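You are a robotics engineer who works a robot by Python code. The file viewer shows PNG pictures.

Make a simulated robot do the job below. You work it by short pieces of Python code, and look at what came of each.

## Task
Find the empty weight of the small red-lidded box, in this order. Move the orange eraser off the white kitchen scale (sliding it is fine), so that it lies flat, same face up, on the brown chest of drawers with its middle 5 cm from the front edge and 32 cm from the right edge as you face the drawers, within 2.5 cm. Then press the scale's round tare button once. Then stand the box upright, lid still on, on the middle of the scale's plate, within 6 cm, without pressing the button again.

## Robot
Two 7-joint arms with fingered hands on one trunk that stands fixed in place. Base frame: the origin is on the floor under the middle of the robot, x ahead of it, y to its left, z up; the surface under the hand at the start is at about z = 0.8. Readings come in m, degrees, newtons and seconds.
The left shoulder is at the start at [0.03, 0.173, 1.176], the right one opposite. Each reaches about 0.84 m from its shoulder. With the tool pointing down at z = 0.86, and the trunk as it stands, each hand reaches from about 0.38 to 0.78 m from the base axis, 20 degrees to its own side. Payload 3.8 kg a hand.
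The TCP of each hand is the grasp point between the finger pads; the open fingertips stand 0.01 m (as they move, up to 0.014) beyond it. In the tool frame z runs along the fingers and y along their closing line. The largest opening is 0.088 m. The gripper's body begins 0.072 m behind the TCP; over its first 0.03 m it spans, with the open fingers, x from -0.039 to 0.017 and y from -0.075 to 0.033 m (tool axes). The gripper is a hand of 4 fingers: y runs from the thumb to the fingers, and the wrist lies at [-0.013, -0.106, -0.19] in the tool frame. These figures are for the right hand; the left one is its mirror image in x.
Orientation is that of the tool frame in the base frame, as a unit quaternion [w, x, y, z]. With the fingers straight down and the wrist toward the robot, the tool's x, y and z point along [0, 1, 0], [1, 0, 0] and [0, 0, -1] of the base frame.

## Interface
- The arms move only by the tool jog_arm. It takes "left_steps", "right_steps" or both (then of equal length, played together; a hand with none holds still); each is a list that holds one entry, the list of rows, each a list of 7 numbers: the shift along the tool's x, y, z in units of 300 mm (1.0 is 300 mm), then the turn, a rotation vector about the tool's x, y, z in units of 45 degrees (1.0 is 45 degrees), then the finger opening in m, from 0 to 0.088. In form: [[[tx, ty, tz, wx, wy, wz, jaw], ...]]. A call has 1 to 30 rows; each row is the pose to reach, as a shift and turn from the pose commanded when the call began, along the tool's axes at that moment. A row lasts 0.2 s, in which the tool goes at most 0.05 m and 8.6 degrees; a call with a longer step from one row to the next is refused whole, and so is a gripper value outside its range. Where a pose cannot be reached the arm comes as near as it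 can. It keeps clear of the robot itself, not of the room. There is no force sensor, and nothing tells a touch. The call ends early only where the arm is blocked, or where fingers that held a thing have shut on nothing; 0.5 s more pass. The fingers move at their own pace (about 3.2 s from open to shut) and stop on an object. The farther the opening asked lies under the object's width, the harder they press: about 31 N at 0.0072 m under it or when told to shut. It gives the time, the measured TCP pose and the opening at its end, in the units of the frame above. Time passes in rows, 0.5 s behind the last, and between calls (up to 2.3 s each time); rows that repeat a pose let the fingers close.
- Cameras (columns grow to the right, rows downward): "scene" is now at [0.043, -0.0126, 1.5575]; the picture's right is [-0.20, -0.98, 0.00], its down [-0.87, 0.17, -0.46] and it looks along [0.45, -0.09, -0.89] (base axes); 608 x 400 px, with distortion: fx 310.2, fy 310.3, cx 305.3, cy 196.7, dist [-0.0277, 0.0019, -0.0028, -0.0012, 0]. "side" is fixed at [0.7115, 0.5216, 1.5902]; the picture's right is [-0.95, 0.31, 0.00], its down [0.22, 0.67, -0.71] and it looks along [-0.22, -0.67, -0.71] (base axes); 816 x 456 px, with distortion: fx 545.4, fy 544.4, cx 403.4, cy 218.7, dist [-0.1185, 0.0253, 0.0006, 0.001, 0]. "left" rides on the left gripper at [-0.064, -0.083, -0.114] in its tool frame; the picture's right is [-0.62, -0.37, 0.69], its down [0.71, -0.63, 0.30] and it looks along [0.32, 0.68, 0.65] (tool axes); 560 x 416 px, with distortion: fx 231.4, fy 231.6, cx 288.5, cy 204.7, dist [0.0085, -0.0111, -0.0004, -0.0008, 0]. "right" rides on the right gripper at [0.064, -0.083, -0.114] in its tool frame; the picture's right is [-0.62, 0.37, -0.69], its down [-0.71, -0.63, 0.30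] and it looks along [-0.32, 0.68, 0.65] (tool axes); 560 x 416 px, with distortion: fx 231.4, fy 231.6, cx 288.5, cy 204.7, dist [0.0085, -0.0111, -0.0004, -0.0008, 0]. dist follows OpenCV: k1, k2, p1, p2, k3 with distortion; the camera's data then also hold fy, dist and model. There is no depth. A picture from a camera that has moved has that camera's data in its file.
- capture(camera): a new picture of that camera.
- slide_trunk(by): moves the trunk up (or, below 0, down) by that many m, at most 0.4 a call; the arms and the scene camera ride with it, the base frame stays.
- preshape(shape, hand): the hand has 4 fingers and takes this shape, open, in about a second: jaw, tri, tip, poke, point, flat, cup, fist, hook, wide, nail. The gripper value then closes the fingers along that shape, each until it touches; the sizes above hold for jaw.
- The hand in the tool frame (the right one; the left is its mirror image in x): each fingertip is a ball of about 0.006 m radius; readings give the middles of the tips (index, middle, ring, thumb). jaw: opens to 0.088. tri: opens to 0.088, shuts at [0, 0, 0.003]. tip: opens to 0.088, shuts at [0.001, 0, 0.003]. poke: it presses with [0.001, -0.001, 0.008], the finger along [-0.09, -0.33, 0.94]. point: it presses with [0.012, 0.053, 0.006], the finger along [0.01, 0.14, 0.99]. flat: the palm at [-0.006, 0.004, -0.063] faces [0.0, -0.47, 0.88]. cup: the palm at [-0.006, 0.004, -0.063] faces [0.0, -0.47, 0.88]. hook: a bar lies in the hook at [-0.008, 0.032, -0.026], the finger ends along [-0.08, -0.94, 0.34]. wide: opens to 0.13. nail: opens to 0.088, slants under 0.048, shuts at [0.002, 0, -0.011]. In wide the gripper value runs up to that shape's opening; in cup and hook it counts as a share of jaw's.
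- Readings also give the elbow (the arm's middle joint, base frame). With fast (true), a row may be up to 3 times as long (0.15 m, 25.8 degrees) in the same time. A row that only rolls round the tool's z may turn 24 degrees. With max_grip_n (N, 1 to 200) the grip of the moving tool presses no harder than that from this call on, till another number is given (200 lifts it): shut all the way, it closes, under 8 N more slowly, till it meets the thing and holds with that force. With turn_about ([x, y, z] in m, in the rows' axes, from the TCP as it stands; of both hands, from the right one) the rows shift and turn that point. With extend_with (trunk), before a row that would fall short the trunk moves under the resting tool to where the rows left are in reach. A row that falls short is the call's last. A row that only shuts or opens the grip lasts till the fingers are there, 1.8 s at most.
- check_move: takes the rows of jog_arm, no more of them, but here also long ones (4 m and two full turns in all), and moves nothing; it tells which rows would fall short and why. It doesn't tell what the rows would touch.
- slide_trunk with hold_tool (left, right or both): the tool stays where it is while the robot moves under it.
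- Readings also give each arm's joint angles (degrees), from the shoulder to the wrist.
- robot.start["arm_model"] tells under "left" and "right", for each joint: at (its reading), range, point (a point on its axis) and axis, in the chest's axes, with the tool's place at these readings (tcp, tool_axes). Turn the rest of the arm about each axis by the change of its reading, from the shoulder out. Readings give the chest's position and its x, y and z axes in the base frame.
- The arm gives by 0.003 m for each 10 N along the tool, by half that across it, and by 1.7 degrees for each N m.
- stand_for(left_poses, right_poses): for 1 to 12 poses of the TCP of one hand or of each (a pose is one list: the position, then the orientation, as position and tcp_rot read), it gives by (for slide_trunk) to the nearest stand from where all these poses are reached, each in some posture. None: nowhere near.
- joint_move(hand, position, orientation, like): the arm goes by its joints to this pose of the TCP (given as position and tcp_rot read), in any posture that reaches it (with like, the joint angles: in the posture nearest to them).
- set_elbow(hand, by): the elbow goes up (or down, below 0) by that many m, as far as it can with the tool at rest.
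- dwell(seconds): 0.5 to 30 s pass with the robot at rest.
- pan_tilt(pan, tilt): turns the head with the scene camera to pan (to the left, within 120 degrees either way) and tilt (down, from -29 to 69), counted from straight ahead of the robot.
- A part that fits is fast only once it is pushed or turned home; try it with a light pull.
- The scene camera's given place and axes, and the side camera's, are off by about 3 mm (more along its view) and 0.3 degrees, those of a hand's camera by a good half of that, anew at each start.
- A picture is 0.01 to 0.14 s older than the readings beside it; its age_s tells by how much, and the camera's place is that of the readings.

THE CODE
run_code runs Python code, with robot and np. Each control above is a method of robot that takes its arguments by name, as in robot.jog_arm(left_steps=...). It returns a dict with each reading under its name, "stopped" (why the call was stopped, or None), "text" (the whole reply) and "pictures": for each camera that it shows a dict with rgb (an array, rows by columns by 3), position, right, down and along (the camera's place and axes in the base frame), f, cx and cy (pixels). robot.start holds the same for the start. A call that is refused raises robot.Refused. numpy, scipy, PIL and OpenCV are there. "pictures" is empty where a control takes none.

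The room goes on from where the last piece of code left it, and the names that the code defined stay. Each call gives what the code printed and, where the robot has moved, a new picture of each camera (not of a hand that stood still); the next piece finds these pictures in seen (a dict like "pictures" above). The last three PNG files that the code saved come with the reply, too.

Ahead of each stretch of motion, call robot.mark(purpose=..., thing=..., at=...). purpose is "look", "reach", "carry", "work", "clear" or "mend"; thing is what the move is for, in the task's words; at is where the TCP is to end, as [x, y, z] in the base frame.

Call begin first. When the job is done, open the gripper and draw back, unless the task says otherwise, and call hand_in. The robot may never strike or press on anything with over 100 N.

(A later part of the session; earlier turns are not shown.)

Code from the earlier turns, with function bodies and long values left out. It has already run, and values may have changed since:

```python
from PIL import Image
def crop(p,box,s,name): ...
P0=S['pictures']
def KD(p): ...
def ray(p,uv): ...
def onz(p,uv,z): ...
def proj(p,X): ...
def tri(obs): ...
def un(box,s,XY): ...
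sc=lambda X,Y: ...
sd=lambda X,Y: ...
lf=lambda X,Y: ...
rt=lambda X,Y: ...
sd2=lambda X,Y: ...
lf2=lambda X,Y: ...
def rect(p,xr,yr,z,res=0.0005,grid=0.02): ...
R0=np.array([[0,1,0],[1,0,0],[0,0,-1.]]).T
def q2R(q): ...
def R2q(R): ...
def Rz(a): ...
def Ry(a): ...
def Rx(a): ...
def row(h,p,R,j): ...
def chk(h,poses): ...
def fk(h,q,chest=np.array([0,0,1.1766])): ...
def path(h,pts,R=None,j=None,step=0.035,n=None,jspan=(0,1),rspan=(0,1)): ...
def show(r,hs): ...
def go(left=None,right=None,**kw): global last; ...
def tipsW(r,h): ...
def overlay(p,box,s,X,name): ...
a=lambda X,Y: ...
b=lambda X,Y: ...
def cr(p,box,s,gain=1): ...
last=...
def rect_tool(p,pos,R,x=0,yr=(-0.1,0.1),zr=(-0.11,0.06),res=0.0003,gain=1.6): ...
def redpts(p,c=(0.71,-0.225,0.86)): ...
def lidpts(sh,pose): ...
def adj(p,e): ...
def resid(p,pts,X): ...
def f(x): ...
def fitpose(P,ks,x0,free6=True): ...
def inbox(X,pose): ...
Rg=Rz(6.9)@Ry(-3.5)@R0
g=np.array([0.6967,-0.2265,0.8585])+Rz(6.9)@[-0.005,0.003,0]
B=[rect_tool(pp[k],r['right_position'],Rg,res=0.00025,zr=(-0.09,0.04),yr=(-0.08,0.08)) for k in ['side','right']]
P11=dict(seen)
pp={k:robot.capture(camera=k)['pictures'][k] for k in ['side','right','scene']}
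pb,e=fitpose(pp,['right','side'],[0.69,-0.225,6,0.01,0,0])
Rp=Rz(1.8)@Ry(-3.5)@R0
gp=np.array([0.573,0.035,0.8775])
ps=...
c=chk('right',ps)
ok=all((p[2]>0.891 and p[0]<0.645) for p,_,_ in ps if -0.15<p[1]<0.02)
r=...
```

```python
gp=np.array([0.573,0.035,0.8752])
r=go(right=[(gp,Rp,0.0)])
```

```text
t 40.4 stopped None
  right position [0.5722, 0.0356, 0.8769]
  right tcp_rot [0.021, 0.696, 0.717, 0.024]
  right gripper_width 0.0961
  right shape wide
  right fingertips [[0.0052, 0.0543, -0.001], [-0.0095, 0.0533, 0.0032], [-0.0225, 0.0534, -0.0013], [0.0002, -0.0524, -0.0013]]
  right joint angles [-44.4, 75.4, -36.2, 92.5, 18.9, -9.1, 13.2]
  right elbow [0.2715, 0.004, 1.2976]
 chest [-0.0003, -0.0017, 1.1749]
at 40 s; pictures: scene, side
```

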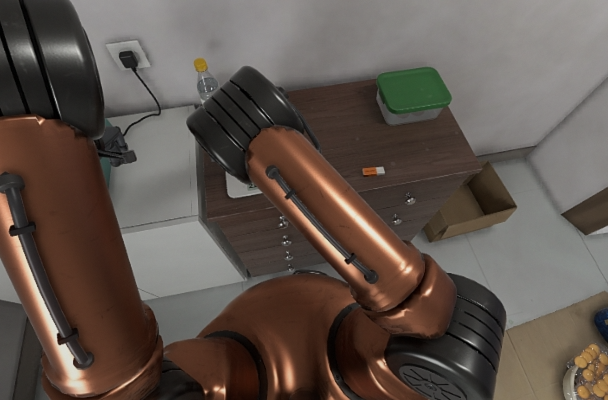

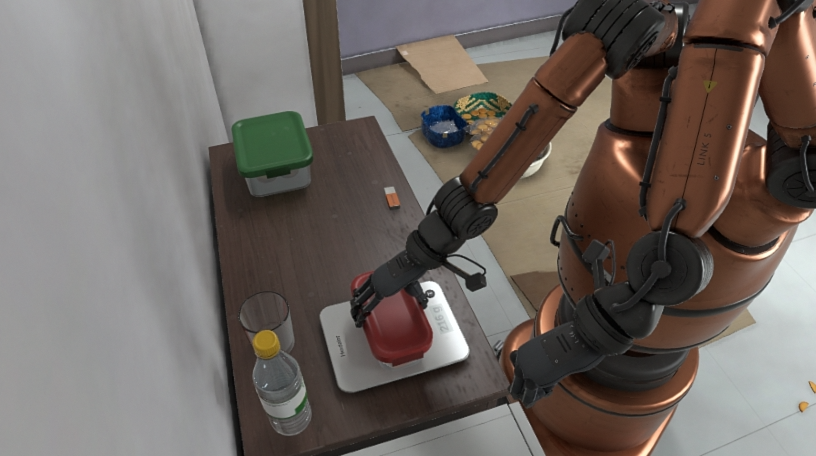

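```python
end=[0.52,-0.17,1.04]
robot.mark(purpose='clear',thing='small red-lidded box',at=end)
ps=[(gp,Rp,0.125)]+[(p,R,0.125) for p,R,j in path('right',[[0.573,0.035,0.95],[0.573,0.035,1.0],end],Rp,0.125,step=0.042)]
r=go(right=ps)
last=robot.preshape(shape='jaw',hand='left'); show(last,['left'])
PF={k:robot.capture(camera=k)['pictures'][k] for k in ['side','right','scene','left']}
pb,e=fitpose(PF,['side','scene'],[0.572,0.03,0,0.018,0,0]); print(pb.round(4),e)
crop(PF['scene'],(180,40,500,240),4,'a.png')
Image.fromarray(np.hstack([cr(P['side'],(200,100,520,456),2) for P in [P0,PF]])).save('b.png')
Image.fromarray(np.hstack([rect(PF[k],(0.44,0.72),(-0.10,0.14),0.818) for k in ['side','scene','right']])).save('c.png')
er=tri([(PF['scene'],np.array([373,171.])),(PF['side'],np.array([391.5,196.]))]); print(er)
```

```text
t 44.1 stopped None
  right position [0.5175, -0.1715, 1.0405]
  right tcp_rot [0.021, 0.696, 0.717, 0.023]
  right gripper_width 0.1248
  right shape wide
  right fingertips [[0.0047, 0.0683, -0.0097], [-0.0088, 0.0675, -0.0092], [-0.0237, 0.069, -0.0125], [-0.0001, -0.0675, -0.0098]]
  right joint angles [-29.9, 30.4, -35.6, 119.5, -2.1, -6.2, -2.5]
  right elbow [0.2019, -0.1943, 1.4503]
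 chest [-0.0001, -0.0017, 1.1749]
t 45.0 stopped None
  left position [0.4806, 0.2786, 1.019]
  left tcp_rot [-0.001, 0.708, 0.706, 0.0]
  left gripper_width 0.0799
  left shape jaw
  left fingertips [[-0.004, 0.046, 0.0028], [0.0092, 0.0482, 0.0044], [0.0234, 0.0442, 0.0012], [-0.0003, -0.0477, 0.002]]
  left joint angles [-38.2, 44.2, -71.2, 121.5, -74.9, -32.0, 70.0]
  left elbow [0.2331, 0.138, 1.4263]
 chest [-0.0001, -0.0017, 1.1749]
[ 0.571   0.033   0.7624  0.0143 -0.3883 -0.1132] 0.49217672202498114
(array([ 0.4696, -0.2954,  0.8089]), [array([ 0.3, -0.5]), array([0.6, 0.6])])
at 45 s; pictures: scene, right, left, side, a.png, b.png, c.png
```

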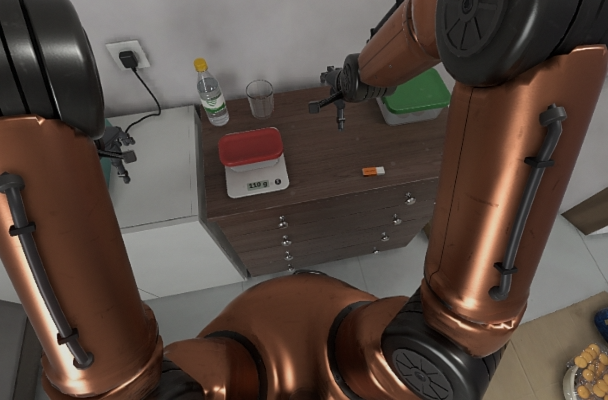

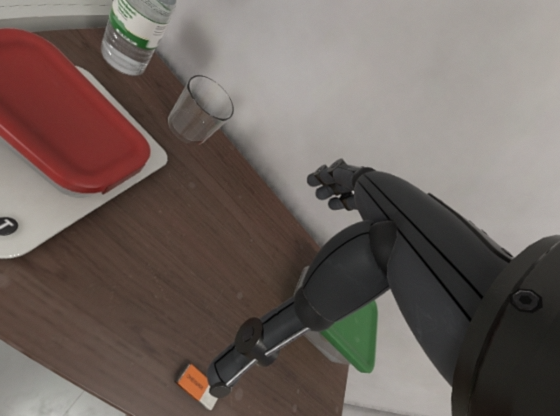

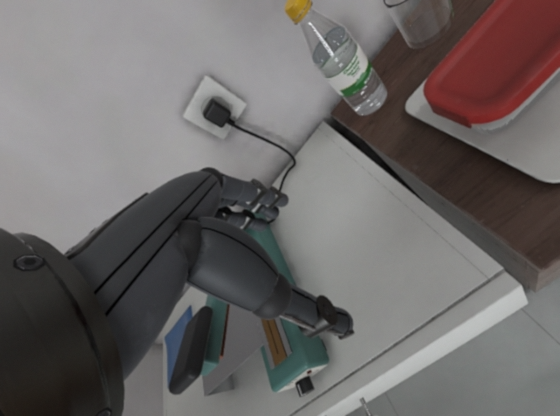

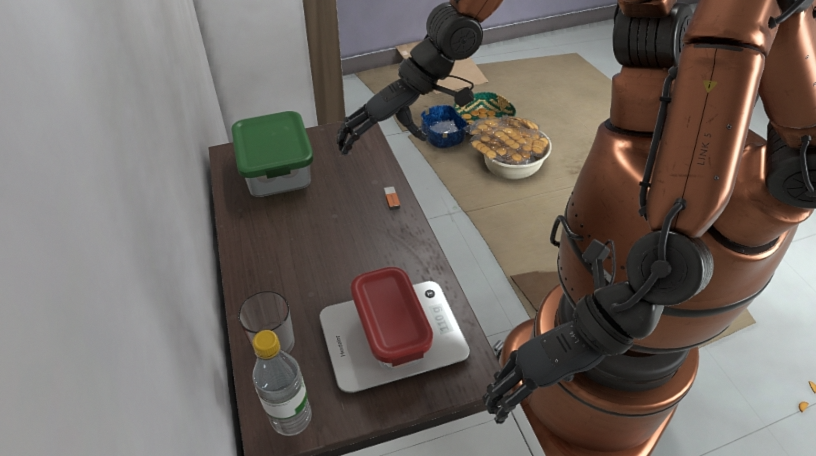

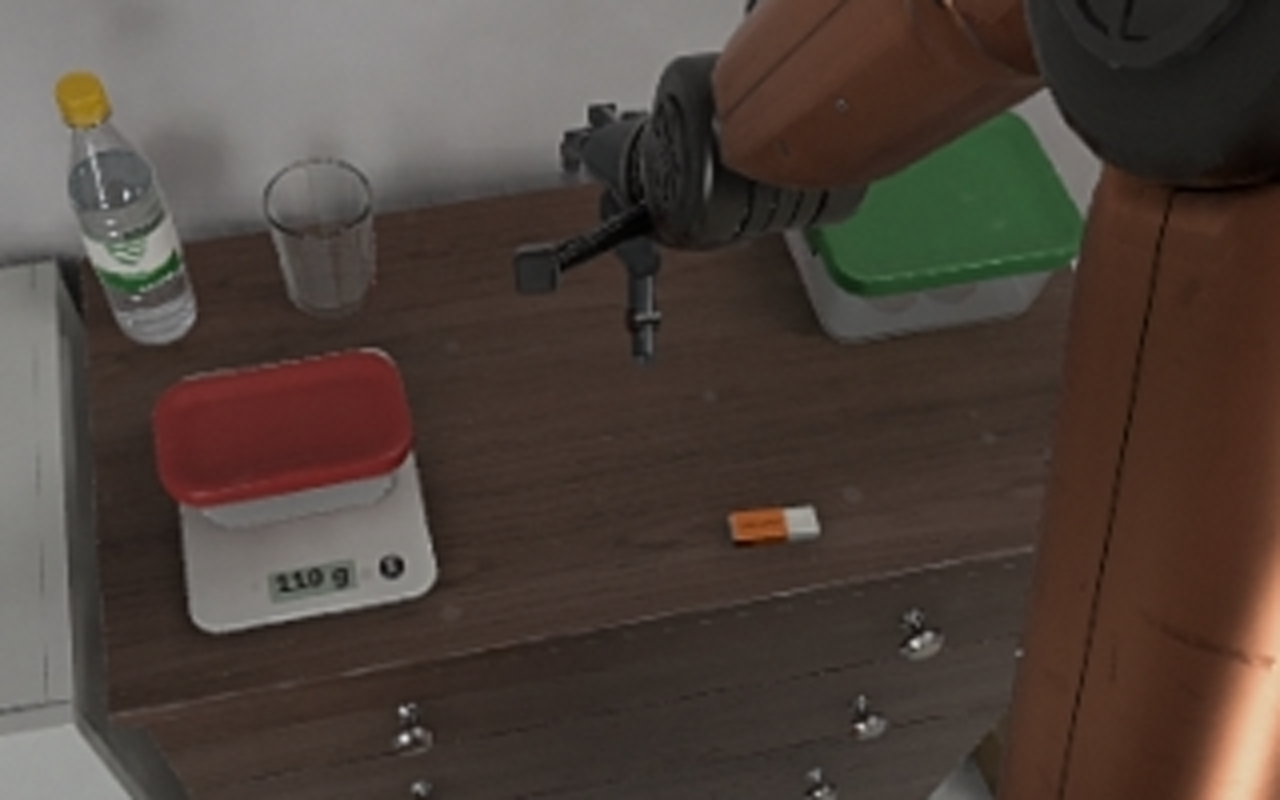

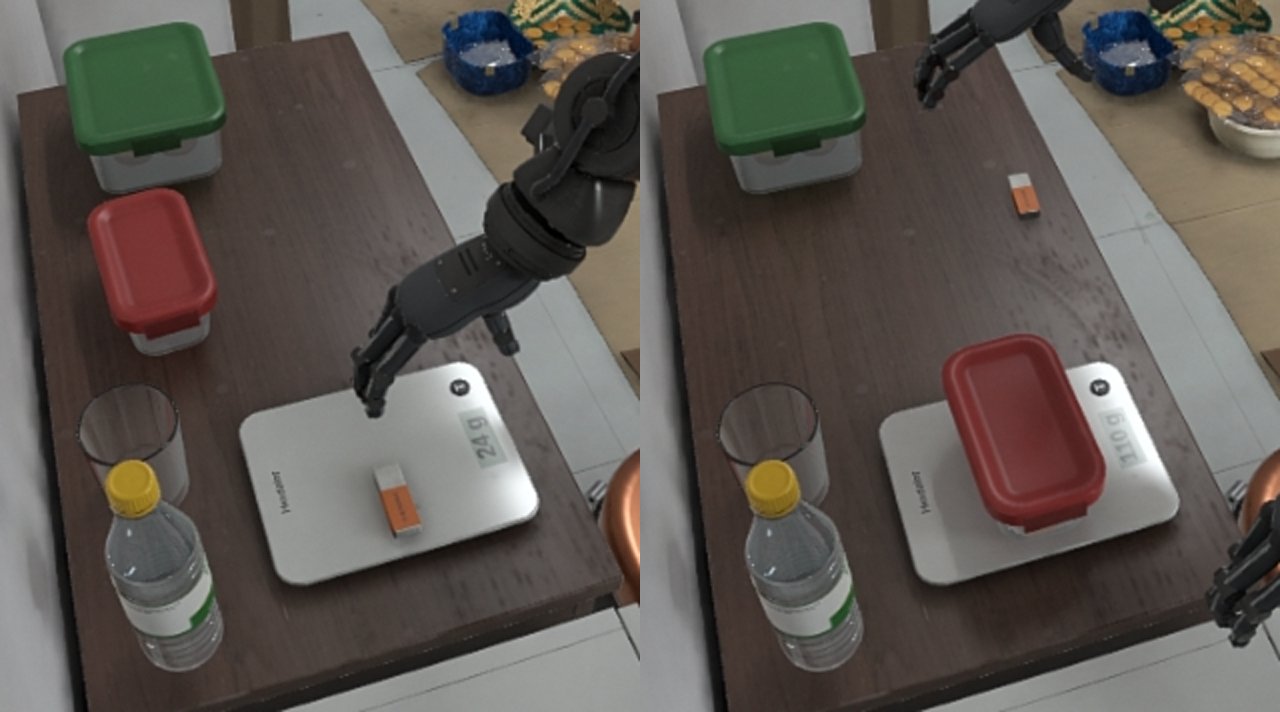

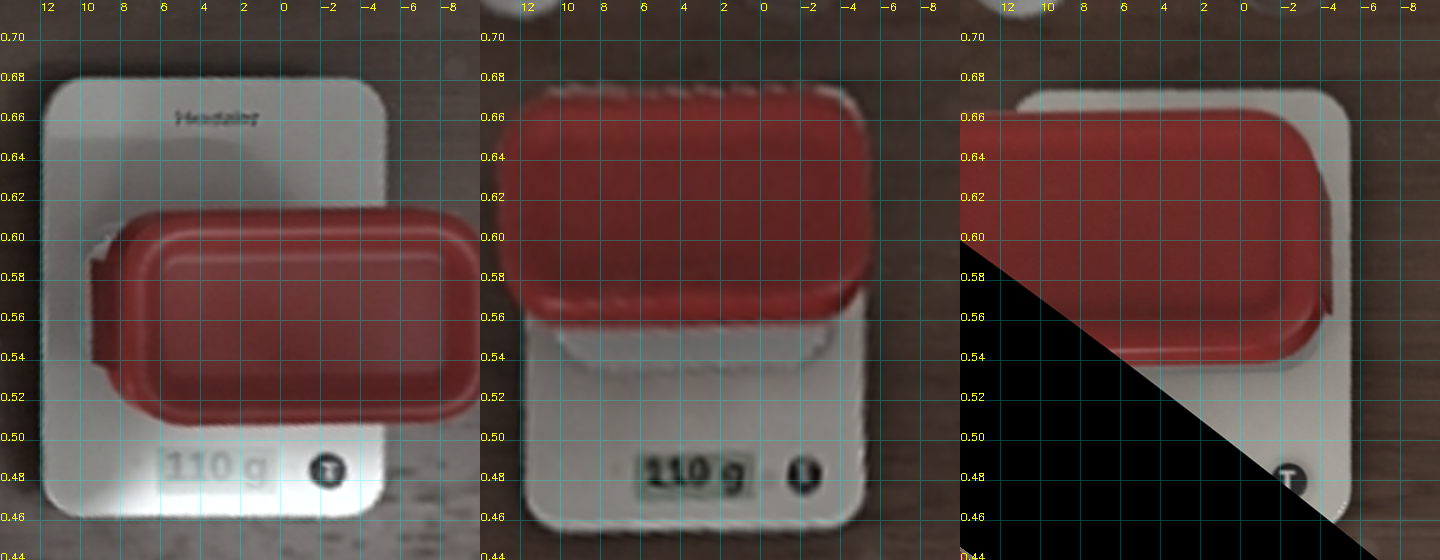

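Request:
hand_in()

```text
Handed in.
```

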